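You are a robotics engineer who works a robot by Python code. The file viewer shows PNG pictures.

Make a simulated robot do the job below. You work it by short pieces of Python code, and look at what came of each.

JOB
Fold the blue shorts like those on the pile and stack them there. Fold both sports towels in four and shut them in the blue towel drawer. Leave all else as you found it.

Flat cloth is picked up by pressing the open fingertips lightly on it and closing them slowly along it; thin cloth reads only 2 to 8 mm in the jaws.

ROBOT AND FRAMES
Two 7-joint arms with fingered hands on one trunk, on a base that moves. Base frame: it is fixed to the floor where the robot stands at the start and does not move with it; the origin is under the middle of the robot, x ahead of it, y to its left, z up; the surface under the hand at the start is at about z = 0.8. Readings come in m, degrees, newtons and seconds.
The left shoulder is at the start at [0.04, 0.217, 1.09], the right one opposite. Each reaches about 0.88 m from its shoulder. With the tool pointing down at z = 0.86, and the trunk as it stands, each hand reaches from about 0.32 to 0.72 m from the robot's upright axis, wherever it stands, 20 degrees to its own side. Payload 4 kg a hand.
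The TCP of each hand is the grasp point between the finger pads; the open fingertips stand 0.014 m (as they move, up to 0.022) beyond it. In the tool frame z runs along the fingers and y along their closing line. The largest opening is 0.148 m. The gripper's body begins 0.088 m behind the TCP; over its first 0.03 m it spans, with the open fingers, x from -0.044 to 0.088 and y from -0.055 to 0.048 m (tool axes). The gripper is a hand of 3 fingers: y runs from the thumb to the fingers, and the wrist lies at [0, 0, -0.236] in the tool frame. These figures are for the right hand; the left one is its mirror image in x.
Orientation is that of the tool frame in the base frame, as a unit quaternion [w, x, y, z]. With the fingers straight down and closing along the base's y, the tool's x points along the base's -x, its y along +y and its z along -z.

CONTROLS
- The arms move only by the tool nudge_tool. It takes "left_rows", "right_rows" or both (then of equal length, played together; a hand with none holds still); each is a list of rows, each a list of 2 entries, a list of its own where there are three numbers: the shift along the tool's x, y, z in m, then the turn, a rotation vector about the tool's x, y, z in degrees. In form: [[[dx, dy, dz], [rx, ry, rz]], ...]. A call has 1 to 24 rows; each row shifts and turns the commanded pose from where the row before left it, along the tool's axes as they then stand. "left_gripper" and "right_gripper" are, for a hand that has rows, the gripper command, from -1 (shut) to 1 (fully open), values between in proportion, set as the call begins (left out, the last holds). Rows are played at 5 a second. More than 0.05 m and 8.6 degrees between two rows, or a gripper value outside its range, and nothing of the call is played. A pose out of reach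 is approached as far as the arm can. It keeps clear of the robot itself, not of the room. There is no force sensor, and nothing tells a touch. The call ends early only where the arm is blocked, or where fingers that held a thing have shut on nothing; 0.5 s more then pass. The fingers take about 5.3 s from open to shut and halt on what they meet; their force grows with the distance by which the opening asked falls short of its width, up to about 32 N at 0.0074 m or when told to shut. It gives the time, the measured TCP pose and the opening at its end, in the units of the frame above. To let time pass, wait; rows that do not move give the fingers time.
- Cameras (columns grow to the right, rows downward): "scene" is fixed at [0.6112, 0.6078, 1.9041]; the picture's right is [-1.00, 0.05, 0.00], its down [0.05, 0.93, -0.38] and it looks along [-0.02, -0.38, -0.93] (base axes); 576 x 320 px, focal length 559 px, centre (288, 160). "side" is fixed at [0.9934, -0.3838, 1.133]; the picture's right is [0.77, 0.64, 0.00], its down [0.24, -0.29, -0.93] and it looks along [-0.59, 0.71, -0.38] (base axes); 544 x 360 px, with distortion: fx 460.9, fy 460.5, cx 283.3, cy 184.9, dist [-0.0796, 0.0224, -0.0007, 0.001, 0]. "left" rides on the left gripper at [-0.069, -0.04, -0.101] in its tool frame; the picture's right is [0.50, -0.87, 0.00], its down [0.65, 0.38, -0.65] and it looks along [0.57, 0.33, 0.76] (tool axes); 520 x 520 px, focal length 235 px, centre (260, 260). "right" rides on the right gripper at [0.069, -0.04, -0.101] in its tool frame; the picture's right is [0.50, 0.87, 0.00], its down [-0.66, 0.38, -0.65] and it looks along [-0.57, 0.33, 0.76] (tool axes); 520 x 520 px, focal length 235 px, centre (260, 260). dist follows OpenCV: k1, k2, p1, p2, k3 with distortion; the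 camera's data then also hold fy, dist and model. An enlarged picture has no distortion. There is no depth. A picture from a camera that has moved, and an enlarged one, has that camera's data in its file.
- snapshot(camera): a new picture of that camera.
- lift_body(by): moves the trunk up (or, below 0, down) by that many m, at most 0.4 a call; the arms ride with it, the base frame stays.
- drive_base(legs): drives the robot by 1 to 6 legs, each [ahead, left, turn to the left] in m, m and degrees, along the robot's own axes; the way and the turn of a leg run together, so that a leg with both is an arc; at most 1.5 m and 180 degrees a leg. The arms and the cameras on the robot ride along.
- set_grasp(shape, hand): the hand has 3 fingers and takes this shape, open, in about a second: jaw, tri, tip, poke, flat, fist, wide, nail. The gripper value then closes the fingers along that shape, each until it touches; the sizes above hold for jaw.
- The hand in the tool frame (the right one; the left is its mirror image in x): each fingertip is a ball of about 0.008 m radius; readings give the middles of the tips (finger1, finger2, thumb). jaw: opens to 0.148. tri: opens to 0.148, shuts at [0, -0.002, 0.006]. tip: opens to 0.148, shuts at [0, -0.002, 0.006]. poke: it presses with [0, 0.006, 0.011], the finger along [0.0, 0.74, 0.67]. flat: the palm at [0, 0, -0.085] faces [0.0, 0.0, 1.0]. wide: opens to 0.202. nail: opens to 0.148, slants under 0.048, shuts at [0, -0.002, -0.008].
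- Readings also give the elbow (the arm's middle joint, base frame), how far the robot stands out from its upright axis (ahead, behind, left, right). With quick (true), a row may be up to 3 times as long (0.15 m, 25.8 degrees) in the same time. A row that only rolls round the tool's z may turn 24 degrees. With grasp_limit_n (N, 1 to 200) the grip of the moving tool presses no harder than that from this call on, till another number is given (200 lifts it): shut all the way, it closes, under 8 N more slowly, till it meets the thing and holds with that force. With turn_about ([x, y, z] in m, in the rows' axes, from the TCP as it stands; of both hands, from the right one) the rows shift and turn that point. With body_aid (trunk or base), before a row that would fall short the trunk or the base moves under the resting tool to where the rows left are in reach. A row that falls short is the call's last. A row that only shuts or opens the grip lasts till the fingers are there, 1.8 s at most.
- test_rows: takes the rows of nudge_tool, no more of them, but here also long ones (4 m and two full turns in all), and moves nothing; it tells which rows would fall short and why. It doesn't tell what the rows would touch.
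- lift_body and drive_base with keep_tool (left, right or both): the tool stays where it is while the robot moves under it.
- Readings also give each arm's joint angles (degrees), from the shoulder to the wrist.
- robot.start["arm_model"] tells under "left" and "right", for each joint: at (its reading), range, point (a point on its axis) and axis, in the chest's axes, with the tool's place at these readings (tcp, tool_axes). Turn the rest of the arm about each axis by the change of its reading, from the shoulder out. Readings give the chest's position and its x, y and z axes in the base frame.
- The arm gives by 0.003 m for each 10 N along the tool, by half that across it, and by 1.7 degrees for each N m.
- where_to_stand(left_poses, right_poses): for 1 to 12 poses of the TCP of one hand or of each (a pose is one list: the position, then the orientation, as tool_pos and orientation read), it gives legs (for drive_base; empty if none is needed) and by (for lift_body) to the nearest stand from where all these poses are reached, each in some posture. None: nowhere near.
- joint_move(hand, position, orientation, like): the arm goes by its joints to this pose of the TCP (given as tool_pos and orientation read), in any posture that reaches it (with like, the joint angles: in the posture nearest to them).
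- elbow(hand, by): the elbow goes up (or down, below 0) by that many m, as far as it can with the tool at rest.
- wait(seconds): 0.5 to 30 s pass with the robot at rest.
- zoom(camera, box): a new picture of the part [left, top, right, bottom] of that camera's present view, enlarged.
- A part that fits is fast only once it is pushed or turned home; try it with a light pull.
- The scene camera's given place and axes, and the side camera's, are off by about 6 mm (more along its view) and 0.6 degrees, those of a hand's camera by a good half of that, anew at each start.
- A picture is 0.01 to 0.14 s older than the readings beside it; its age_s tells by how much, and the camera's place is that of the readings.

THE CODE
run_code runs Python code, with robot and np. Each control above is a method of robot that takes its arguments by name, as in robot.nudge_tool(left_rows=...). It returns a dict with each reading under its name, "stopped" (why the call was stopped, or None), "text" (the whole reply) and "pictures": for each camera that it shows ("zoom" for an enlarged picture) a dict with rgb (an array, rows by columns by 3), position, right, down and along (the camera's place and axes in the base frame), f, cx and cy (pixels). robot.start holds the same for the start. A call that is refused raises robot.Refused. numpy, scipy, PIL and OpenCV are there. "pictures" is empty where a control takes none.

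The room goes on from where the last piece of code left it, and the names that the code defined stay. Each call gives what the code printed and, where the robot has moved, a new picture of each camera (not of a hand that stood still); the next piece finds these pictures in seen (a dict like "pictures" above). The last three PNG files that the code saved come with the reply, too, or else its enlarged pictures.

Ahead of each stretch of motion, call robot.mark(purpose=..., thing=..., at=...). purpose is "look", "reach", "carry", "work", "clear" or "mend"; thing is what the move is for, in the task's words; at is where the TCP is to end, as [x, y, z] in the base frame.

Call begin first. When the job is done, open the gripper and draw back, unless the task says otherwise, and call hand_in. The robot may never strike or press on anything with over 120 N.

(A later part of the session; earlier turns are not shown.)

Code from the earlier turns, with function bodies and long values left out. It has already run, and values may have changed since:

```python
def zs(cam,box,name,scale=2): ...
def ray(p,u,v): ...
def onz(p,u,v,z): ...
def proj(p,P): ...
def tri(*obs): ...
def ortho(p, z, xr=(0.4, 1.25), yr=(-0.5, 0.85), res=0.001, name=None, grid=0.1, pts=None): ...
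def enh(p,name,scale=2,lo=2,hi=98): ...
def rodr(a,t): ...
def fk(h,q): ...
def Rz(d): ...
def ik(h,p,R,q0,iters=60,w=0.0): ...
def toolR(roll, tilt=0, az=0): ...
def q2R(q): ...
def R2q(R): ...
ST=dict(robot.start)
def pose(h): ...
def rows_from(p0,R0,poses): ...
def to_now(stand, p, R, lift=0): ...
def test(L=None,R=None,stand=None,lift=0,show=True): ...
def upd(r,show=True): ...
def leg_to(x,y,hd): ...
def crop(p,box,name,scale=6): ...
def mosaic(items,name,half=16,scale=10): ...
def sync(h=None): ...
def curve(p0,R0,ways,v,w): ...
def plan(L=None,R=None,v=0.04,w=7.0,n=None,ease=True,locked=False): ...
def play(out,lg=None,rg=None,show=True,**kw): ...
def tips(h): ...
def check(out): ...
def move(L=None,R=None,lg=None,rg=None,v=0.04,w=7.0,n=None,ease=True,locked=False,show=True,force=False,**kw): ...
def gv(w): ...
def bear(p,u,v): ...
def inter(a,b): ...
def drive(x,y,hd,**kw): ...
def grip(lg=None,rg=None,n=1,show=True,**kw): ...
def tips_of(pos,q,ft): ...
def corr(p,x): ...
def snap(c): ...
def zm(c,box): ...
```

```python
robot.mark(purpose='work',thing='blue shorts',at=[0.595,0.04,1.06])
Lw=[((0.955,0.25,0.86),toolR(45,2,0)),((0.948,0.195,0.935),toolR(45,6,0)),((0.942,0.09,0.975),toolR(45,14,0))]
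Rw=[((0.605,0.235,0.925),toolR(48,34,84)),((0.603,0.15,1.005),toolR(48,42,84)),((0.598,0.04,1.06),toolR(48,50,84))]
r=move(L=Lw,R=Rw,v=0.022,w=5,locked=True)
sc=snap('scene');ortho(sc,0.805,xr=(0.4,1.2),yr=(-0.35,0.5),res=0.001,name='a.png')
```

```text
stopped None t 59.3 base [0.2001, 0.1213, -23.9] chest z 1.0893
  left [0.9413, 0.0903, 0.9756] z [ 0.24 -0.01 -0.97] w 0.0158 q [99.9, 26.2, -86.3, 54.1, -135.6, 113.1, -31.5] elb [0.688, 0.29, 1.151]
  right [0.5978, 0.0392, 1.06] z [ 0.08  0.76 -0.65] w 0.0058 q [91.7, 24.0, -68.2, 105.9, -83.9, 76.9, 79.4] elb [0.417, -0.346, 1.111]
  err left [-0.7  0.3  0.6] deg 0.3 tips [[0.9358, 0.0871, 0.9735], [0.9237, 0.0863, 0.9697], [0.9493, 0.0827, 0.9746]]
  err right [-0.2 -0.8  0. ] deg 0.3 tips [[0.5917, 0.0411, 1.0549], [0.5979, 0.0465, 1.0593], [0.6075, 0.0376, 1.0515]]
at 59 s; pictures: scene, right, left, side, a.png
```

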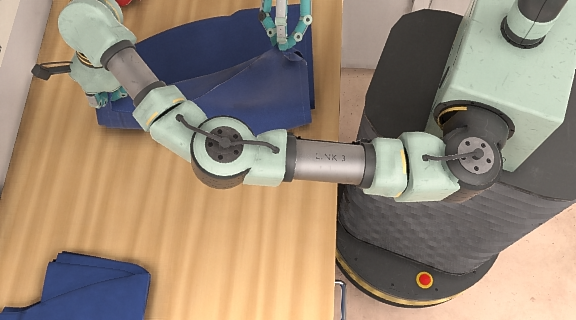

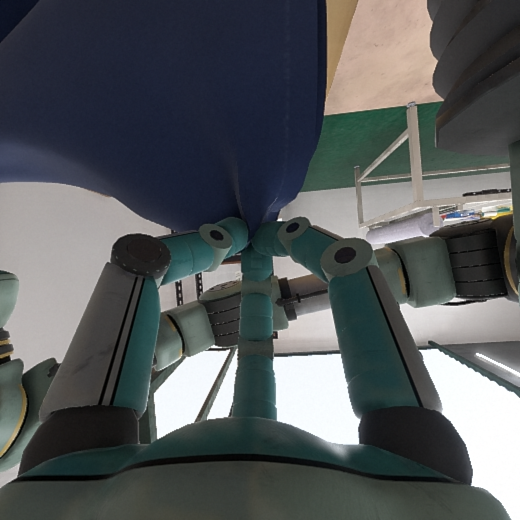

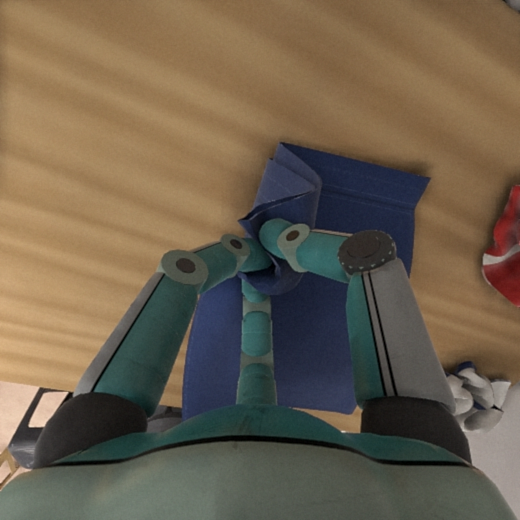

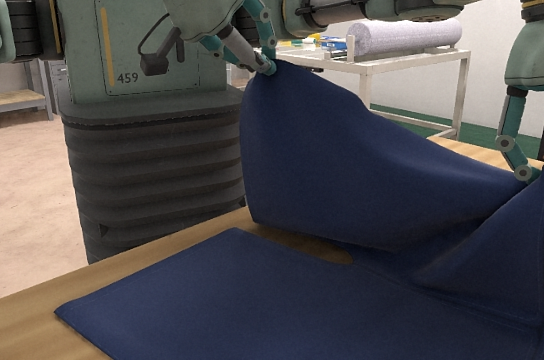

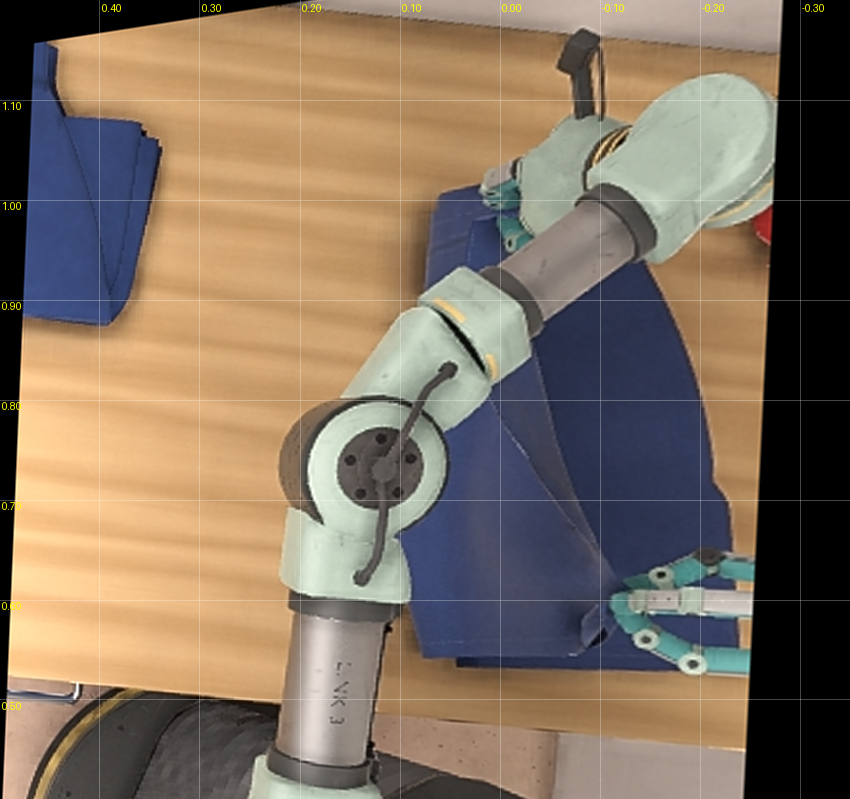

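```python
pl=snap('left');sd=snap('side')
print('waist R',onz(pl,431,177,0.806),'waist c',onz(pl,282,143,0.806),'concave',onz(pl,415,207,0.806))
print('hem R',onz(sd,54,312,0.806),onz(pl,352,415,0.806),'inner hem',onz(sd,235,227,0.808),onz(sc,314.5,109.5,0.806),'crotch',onz(sd,353,261,0.806))
ortho(pl,0.806,xr=(0.4,1.2),yr=(-0.6,0.3),res=0.001,name='a.png')
ortho(sd,0.806,xr=(0.4,1.2),yr=(-0.6,0.3),res=0.001,name='b.png')
p=zs('left',[200,130,380,310],'c.png',1.6)
```

```text
waist R [ 1.00747153 -0.11975608  0.806     ] waist c [0.99806437 0.06844295 0.806     ] concave [ 0.96972962 -0.12035053  0.806     ]
hem R [ 0.52880018 -0.2376842   0.806     ] [ 0.52582391 -0.23476135  0.806     ] inner hem [0.53705072 0.03723264 0.808     ] [0.53401829 0.04544394 0.806     ] crotch [0.72191186 0.0737648  0.806     ]
at 60 s; pictures: a.png, b.png, c.png
```

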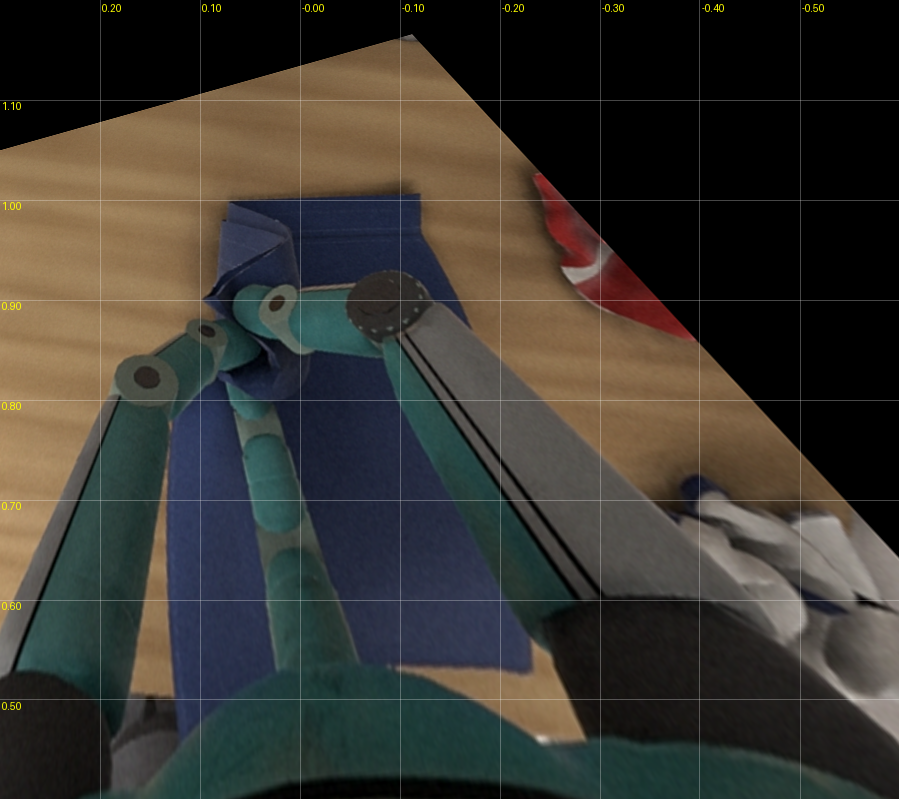

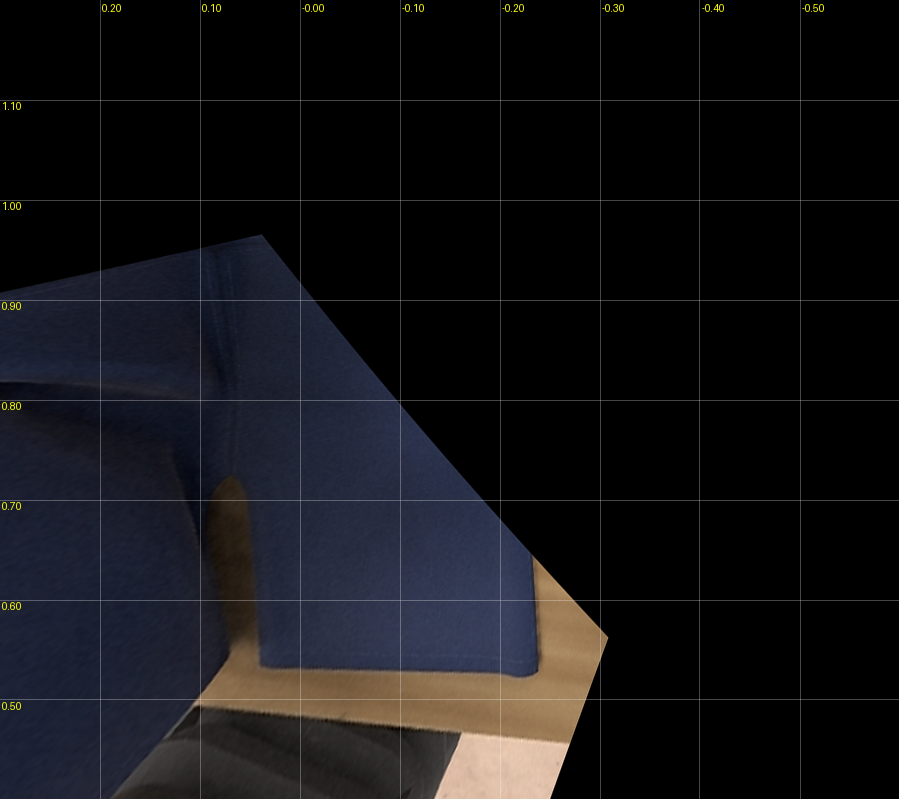

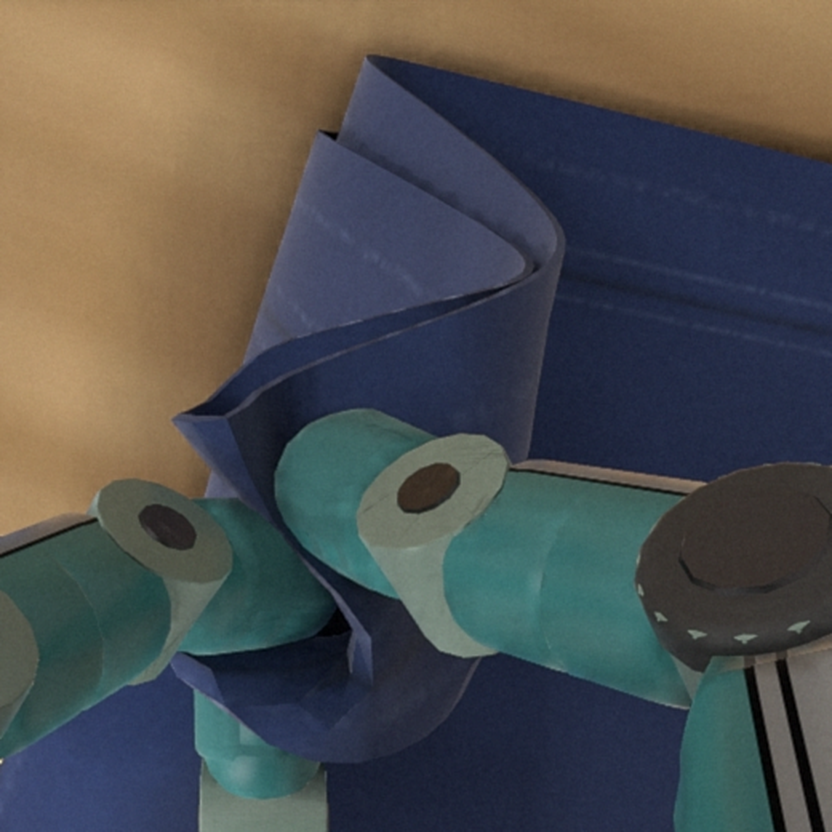

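```python
robot.mark(purpose='work',thing='blue shorts',at=[0.585,-0.222,0.838])
Lw=[((0.942,0.0,0.955),toolR(45,22,0)),((0.943,-0.07,0.89),toolR(45,33,0))]
Rw=[((0.594,-0.08,1.02),toolR(48,46,84)),((0.588,-0.178,0.925),toolR(48,38,86))]
test(L=Lw+[((0.945,-0.1,0.838),toolR(45,38,0))],R=Rw+[((0.585,-0.222,0.838),toolR(48,35,88))])
r=move(L=Lw,R=Rw,v=0.025,w=5,locked=True)
```

```text
every row is in reach
left fingertips at the last pose, as now bent (base frame): [[0.941, -0.102, 0.833], [0.931, -0.104, 0.825], [0.952, -0.107, 0.839]]
right fingertips at the last pose, as now bent (base frame): [[0.579, -0.22, 0.831], [0.585, -0.213, 0.834], [0.594, -0.224, 0.828]]
stopped None t 62.7 base [0.2001, 0.1213, -23.9] chest z 1.0905
  left [0.9406, -0.0712, 0.89] z [ 0.54  0.   -0.84] w 0.0158 q [92.1, 8.1, -95.1, 50.9, -142.8, 89.7, -0.2] elb [0.67, 0.174, 1.102]
  right [0.587, -0.1797, 0.924] z [ 0.04  0.62 -0.78] w 0.0058 q [85.6, 44.5, -79.2, 96.3, -87.6, 92.8, 40.2] elb [0.313, -0.422, 1.075]
  err left [-2.4 -1.2  0. ] deg 0.4 tips [[0.9365, -0.0751, 0.8857], [0.9268, -0.0755, 0.8783], [0.9486, -0.0788, 0.8915]]
  err right [-1.  -1.7 -1. ] deg 0.4 tips [[0.5806, -0.1789, 0.9189], [0.587, -0.1727, 0.9219], [0.5964, -0.1828, 0.9156]]
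at 63 s; pictures: scene, right, left, side
```

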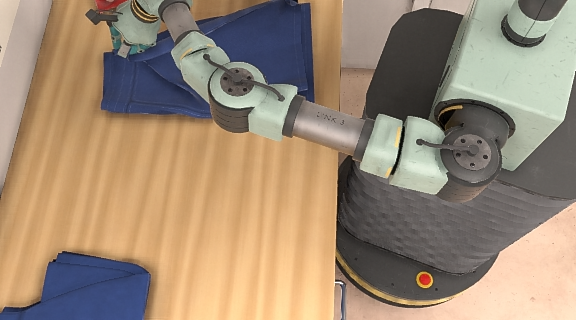

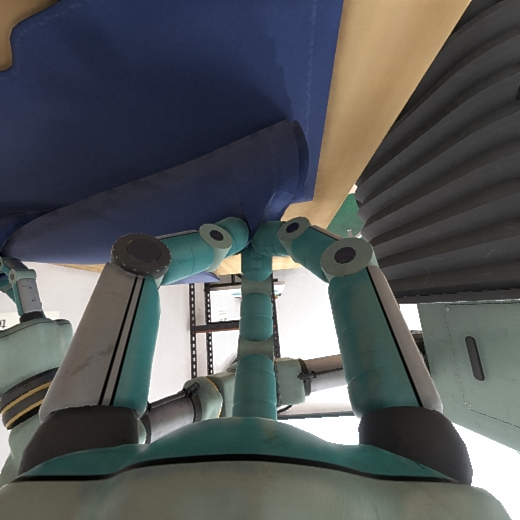

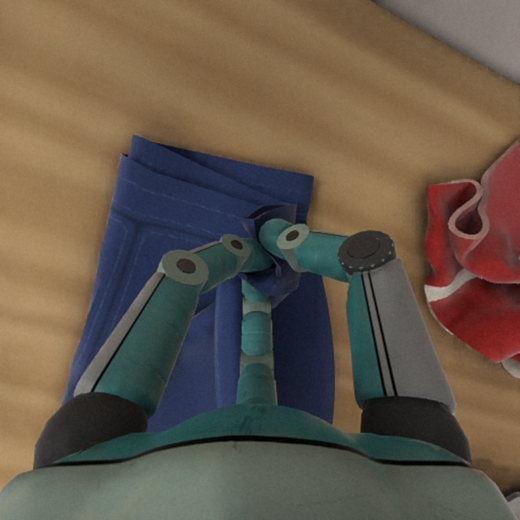

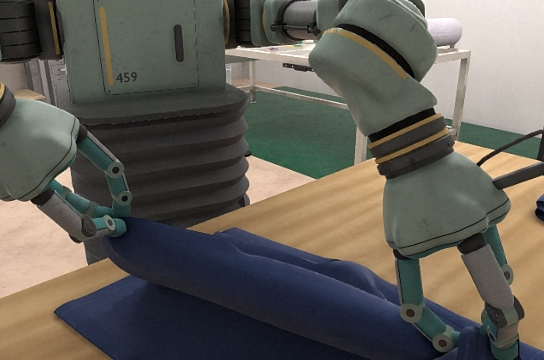

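```python
Lw=[((0.95,-0.103,0.842),toolR(45,38,0))]
Rw=[((0.592,-0.222,0.842),toolR(48,34,88))]
r=move(L=Lw,R=Rw,v=0.018,w=5,locked=True)
pl=snap('left');pr=snap('right');sc=snap('scene')
ortho(pl,0.812,xr=(0.45,1.1),yr=(-0.35,0.2),res=0.0007,name='a.png',grid=0.05)
ortho(pr,0.812,xr=(0.45,1.1),yr=(-0.35,0.2),res=0.0007,name='b.png',grid=0.05)
ortho(sc,0.812,xr=(0.45,1.1),yr=(-0.35,0.2),res=0.0007,name='c.png',grid=0.05)
```

```text
stopped None t 64.7 base [0.2001, 0.1213, -23.9] chest z 1.09
  left [0.9477, -0.1051, 0.8431] z [ 0.61 -0.   -0.79] w 0.0158 q [87.6, 1.0, -99.9, 41.3, -143.3, 79.4, 6.6] elb [0.651, 0.133, 1.071]
  right [0.5914, -0.2243, 0.8407] z [ 0.02  0.56 -0.83] w 0.0058 q [80.7, 44.5, -84.3, 88.9, -91.9, 91.6, 31.1] elb [0.311, -0.421, 1.048]
  err left [-2.3 -2.1  1.1] deg 0.4 tips [[0.944, -0.109, 0.8385], [0.935, -0.1095, 0.8303], [0.9555, -0.1127, 0.8454]]
  err right [-0.6 -2.3 -1.3] deg 0.2 tips [[0.5849, -0.2239, 0.8357], [0.5913, -0.2174, 0.8381], [0.6006, -0.2281, 0.8322]]
at 65 s; pictures: scene, right, left, side, a.png, b.png, c.png
```

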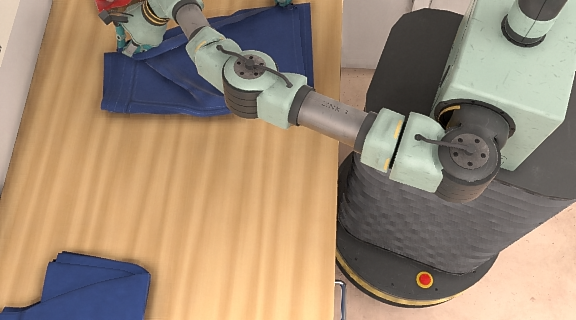

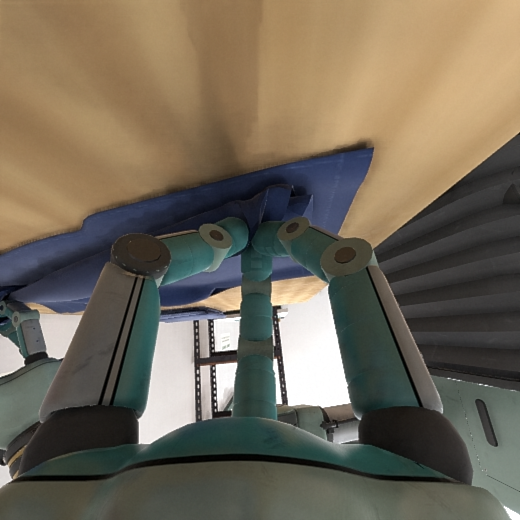

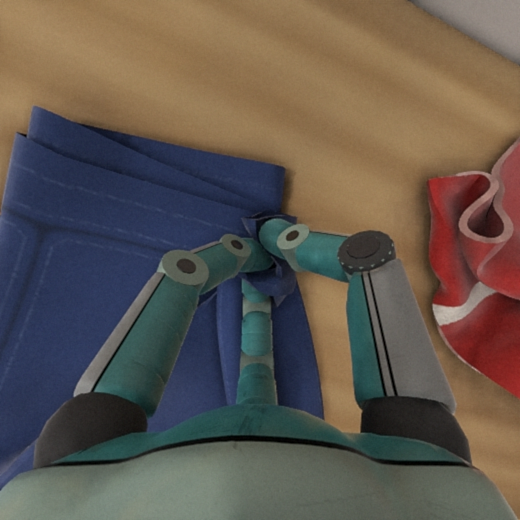

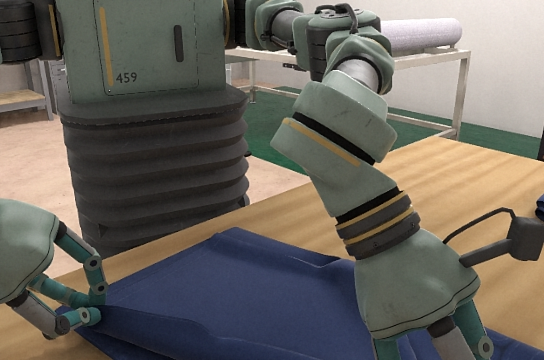

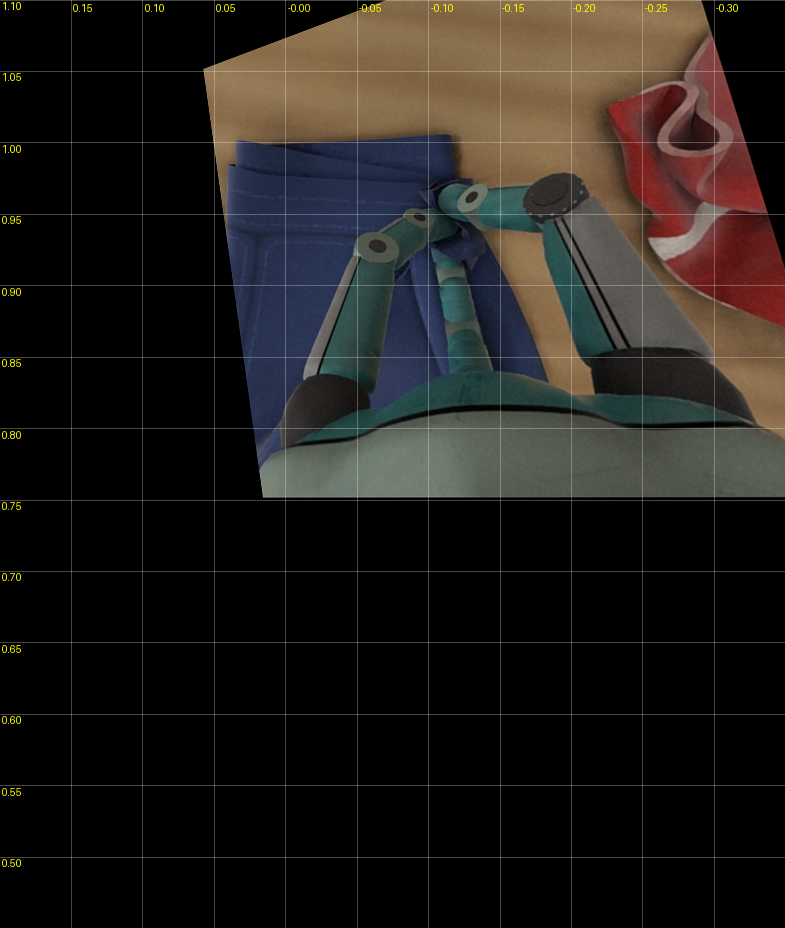

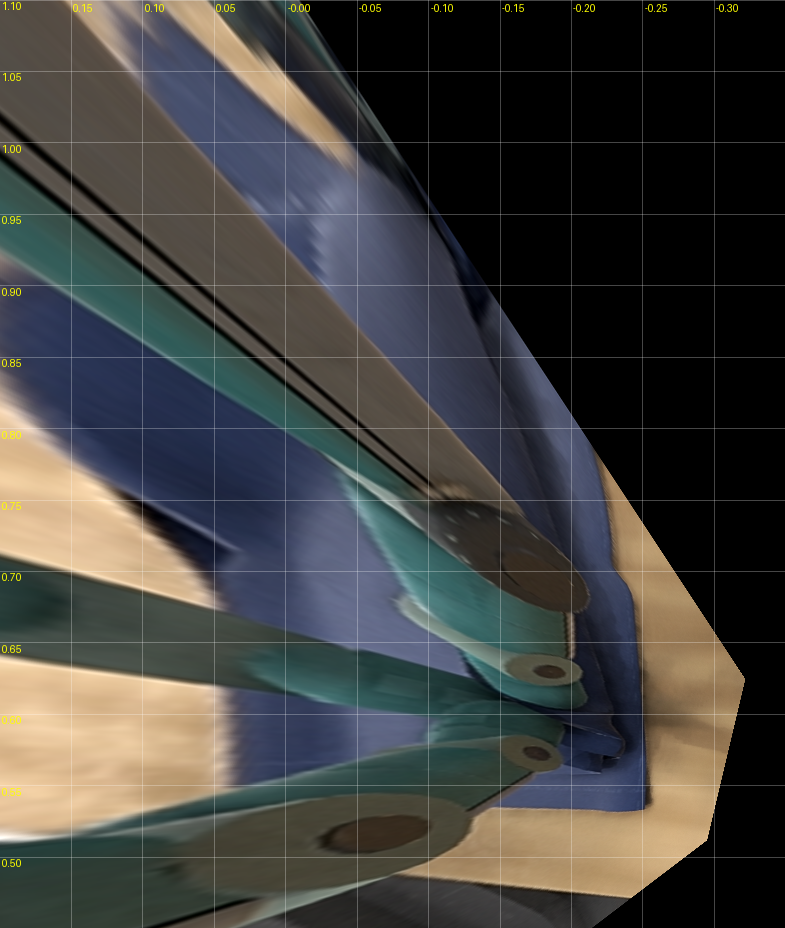

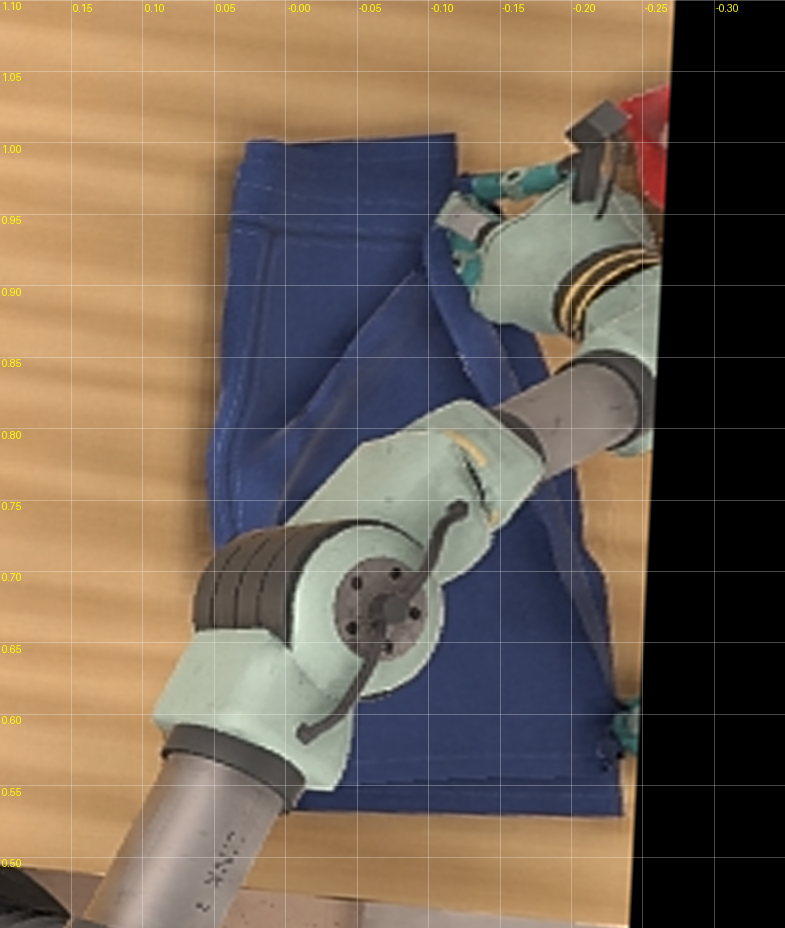

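```python
robot.mark(purpose='work',thing='blue shorts',at=[0.955,-0.052,0.838])
Lw=[((0.953,-0.055,0.905),toolR(45,38,8)),((0.957,-0.03,0.885),toolR(45,39,15)),((0.957,-0.052,0.84),toolR(45,40,16))]
Rw=[((0.592,-0.19,0.88),toolR(48,36,88)),((0.592,-0.185,0.865),toolR(48,36,88)),((0.592,-0.2,0.838),toolR(48,36,88))]
r=move(L=Lw,R=Rw,v=0.02,w=5,locked=True)
pl=snap('left');pr=snap('right');sc=snap('scene')
ortho(pl,0.812,xr=(0.45,1.1),yr=(-0.35,0.2),res=0.0007,name='a.png',grid=0.05)
p=zs('side',[120,200,400,360],'b.png',2)
ortho(sc,0.812,xr=(0.45,1.1),yr=(-0.35,0.2),res=0.0007,name='c.png',grid=0.05)
```

```text
stopped None t 67.1 base [0.2001, 0.1213, -23.9] chest z 1.09
  left [0.9532, -0.0551, 0.8419] z [ 0.61  0.18 -0.77] w 0.0158 q [89.4, 1.4, -107.3, 41.5, -143.8, 87.5, 2.7] elb [0.653, 0.136, 1.0781]
  right [0.5926, -0.2003, 0.8385] z [ 0.03  0.59 -0.81] w 0.0061 q [78.8, 43.6, -82.8, 91.3, -91.3, 88.9, 34.5] elb [0.315, -0.418, 1.039]
  err left [-3.8 -3.1  1.9] deg 0.2 tips [[0.9498, -0.0583, 0.8366], [0.941, -0.0588, 0.8279], [0.9615, -0.0625, 0.8429]]
  err right [ 0.6 -0.3  0.5] deg 0.5 tips [[0.5865, -0.2011, 0.8331], [0.5933, -0.1942, 0.8361], [0.6019, -0.2038, 0.83]]
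at 67 s; pictures: scene, right, left, side, a.png, b.png, c.png
```

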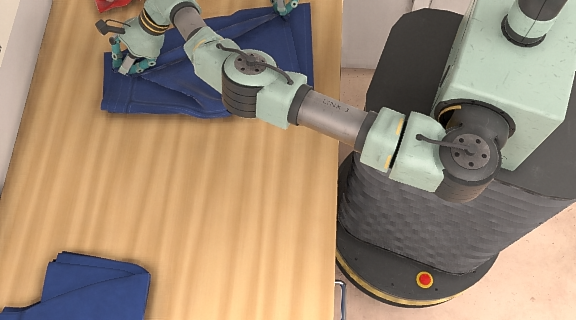

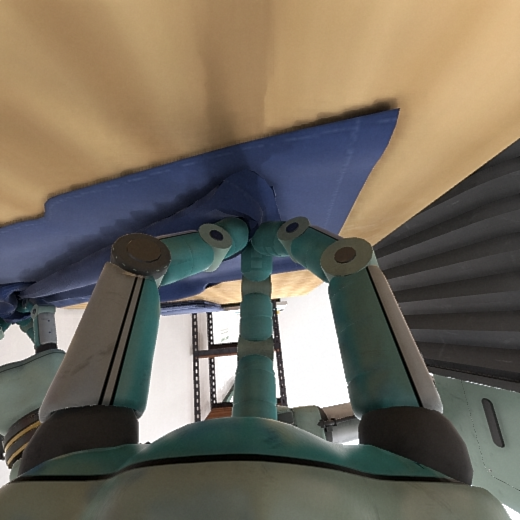

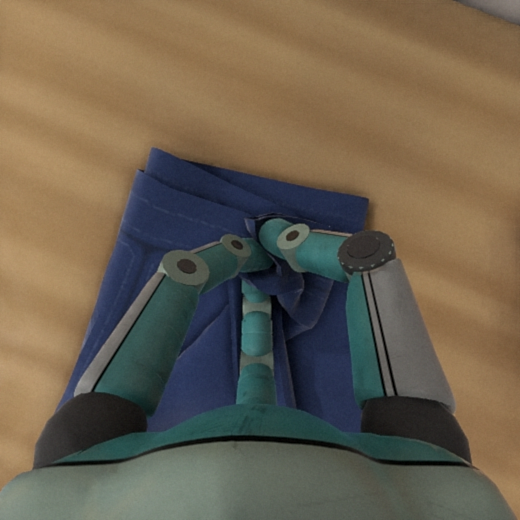

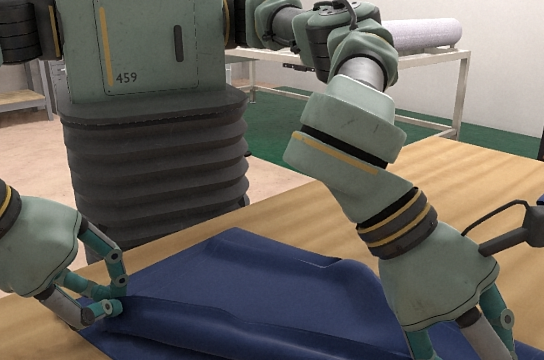

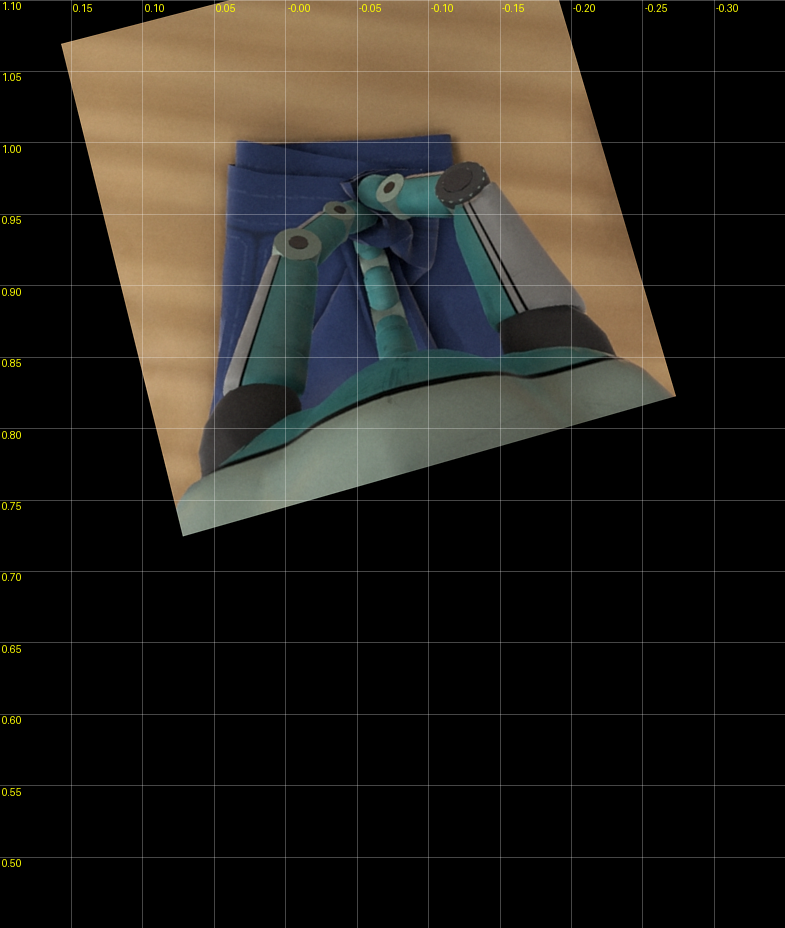

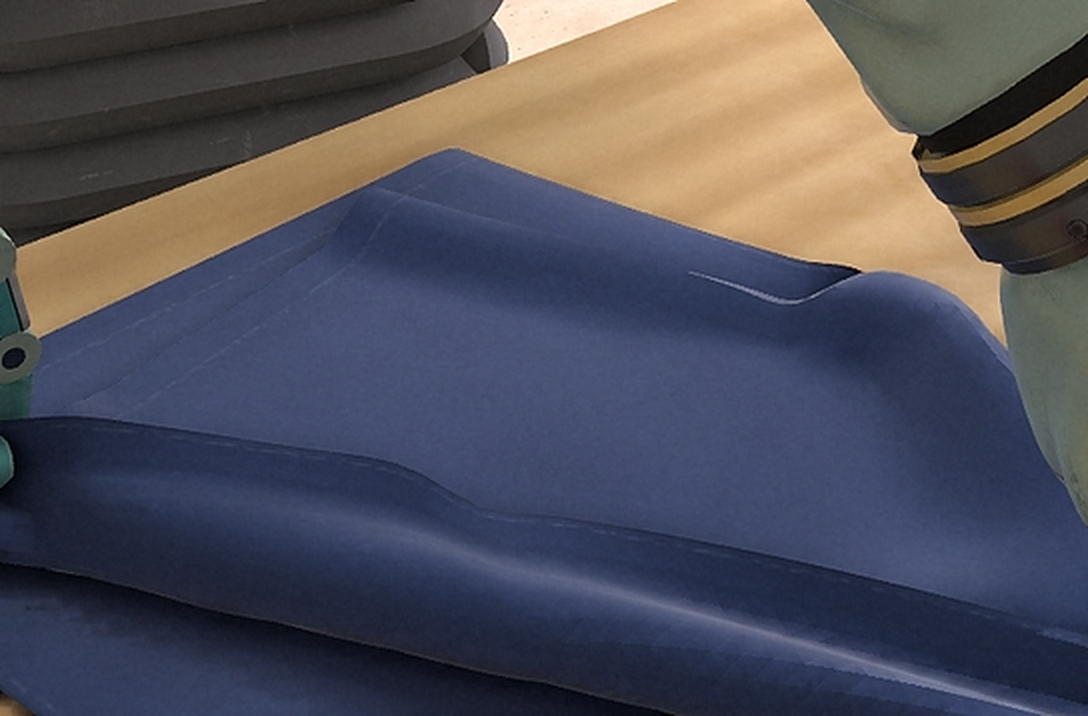

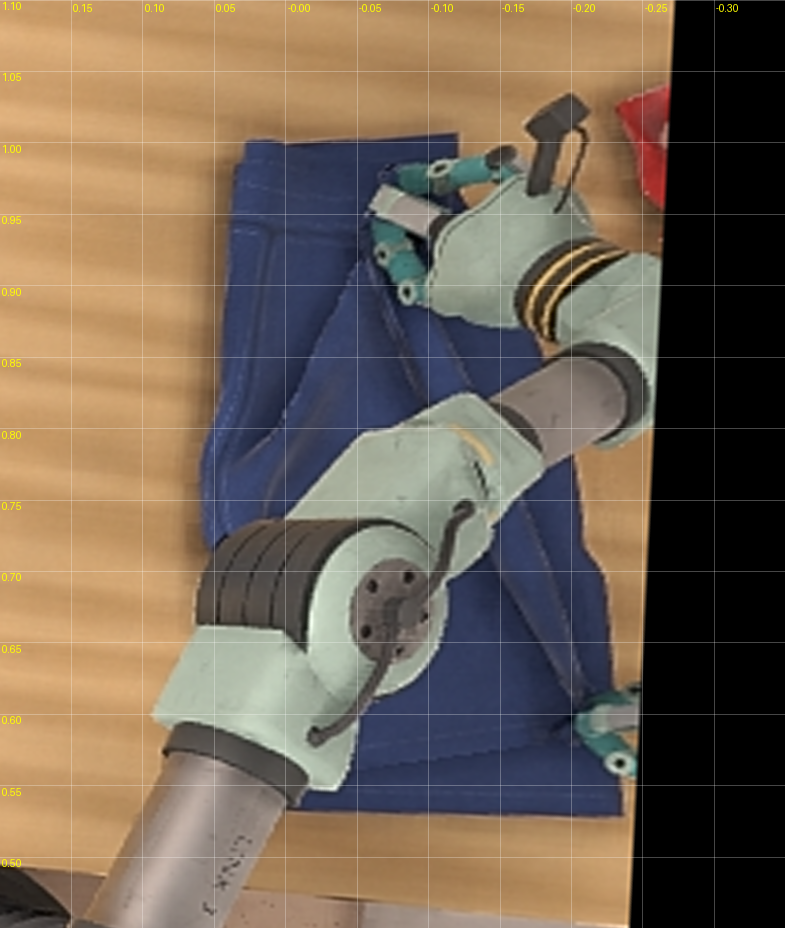

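```python
robot.mark(purpose='mend',thing='blue shorts',at=[0.595,0.07,1.10])
Lw=[((0.955,0.0,0.925),toolR(45,32,14)),((0.952,0.08,0.995),toolR(45,24,20))]
Rw=[((0.594,-0.075,0.98),toolR(48,44,86)),((0.597,0.075,1.105),toolR(48,55,86))]
r=move(L=Lw,R=Rw,v=0.03,w=5,locked=True)
pl=snap('left');sd=snap('side')
print('waist R?');ortho(pl,0.806,xr=(0.45,1.1),yr=(-0.35,0.2),res=0.0007,name='a.png',grid=0.05)
ortho(sd,0.806,xr=(0.45,1.1),yr=(-0.35,0.2),res=0.0007,name='b.png',grid=0.05)
```

```text
stopped None t 70.5 base [0.2001, 0.1213, -23.9] chest z 1.0899
  left [0.9511, 0.08, 0.9952] z [ 0.38  0.14 -0.91] w 0.0158 q [108.3, 21.6, -105.8, 55.9, -127.2, 104.2, -21.3] elb [0.677, 0.265, 1.193]
  right [0.5969, 0.0742, 1.1054] z [ 0.06  0.82 -0.58] w 0.0061 q [92.4, 19.0, -63.6, 102.8, -81.7, 76.7, 83.1] elb [0.437, -0.322, 1.119]
  err left [-0.9  0.   0.2] deg 0.2 tips [[0.9465, 0.0765, 0.9912], [0.9347, 0.0765, 0.9871], [0.9594, 0.0727, 0.9943]]
  err right [-0.1 -0.8  0.4] deg 0.2 tips [[0.5907, 0.077, 1.1002], [0.598, 0.0811, 1.1055], [0.6064, 0.0735, 1.0965]]
waist R?
at 71 s; pictures: scene, right, left, side, a.png, b.png
```

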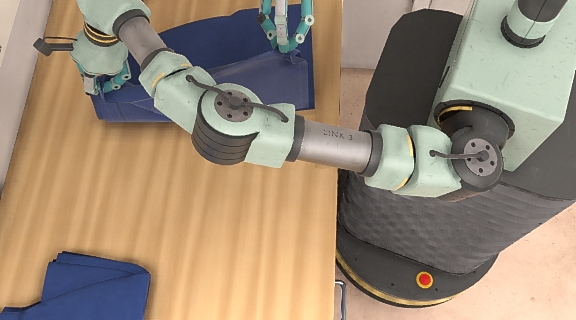

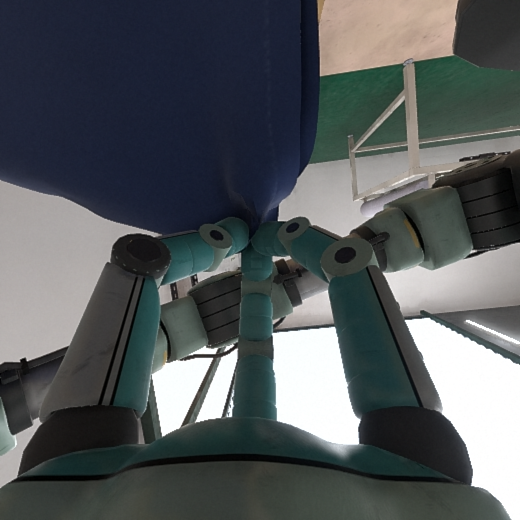

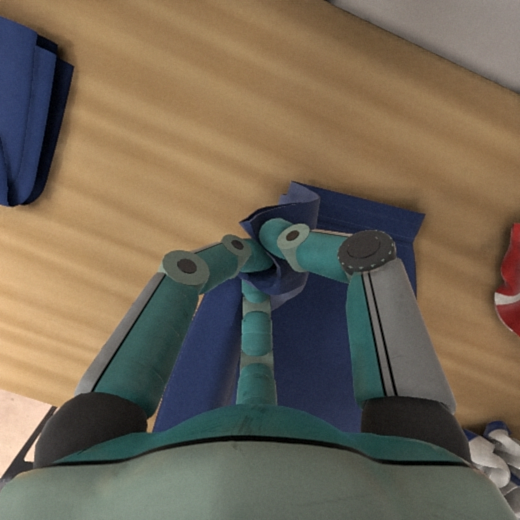

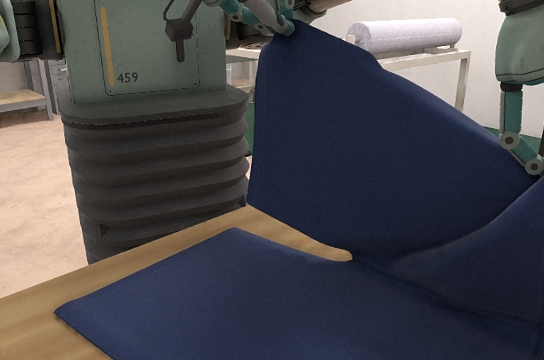

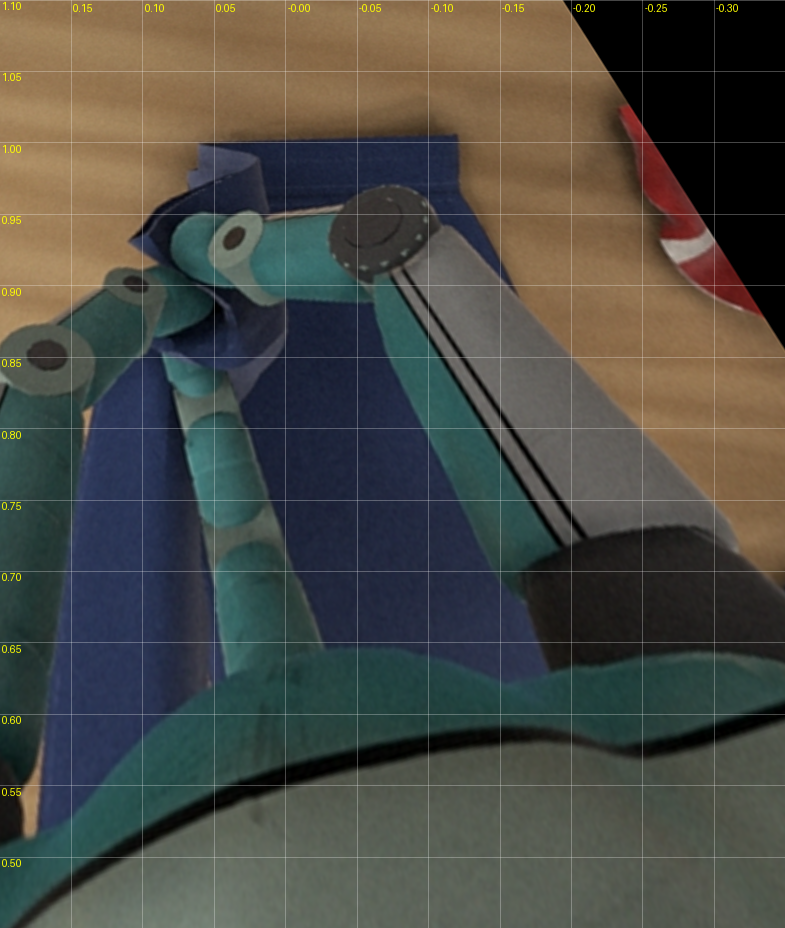

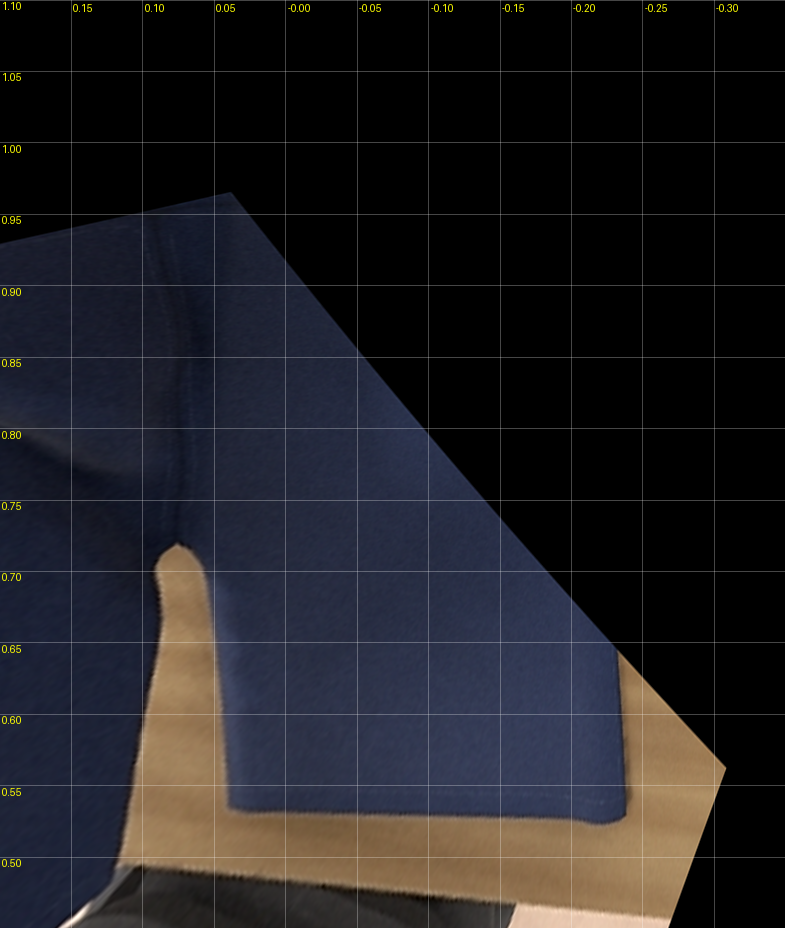

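```python
robot.mark(purpose='work',thing='blue shorts',at=[0.588,-0.195,0.838])
Lw=[((0.954,0.06,0.955),toolR(45,28,20)),((0.956,0.0,0.893),toolR(45,35,18)),((0.957,-0.055,0.84),toolR(45,40,16))]
Rw=[((0.592,0.04,1.065),toolR(48,54,86)),((0.589,-0.08,0.95),toolR(48,46,87)),((0.587,-0.197,0.838),toolR(48,36,88))]
r=move(L=Lw,R=Rw,v=0.022,w=5,locked=True)
pl=snap('left');pr=snap('right');sc=snap('scene')
ortho(pl,0.812,xr=(0.45,1.1),yr=(-0.35,0.2),res=0.0007,name='a.png',grid=0.05)
p=zs('side',[120,200,400,360],'b.png',2)
ortho(sc,0.812,xr=(0.45,1.1),yr=(-0.35,0.2),res=0.0007,name='c.png',grid=0.05)
```

```text
stopped None t 75.0 base [0.2001, 0.1213, -23.9] chest z 1.09
  left [0.9523, -0.0581, 0.8405] z [ 0.61  0.17 -0.78] w 0.0158 q [89.5, 0.5, -108.3, 40.2, -141.8, 86.6, 2.5] elb [0.651, 0.132, 1.078]
  right [0.5876, -0.1975, 0.8377] z [ 0.03  0.59 -0.81] w 0.0061 q [77.9, 44.2, -81.9, 92.6, -91.7, 88.8, 34.8] elb [0.311, -0.419, 1.036]
  err left [-4.7 -3.1  0.5] deg 0.8 tips [[0.9488, -0.0613, 0.8353], [0.9379, -0.0603, 0.826], [0.9606, -0.0655, 0.8415]]
  err right [ 0.6 -0.5 -0.3] deg 0.8 tips [[0.5803, -0.1971, 0.8322], [0.5886, -0.1913, 0.835], [0.5969, -0.2009, 0.8292]]
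at 75 s; pictures: scene, right, left, side, a.png, b.png, c.png
```

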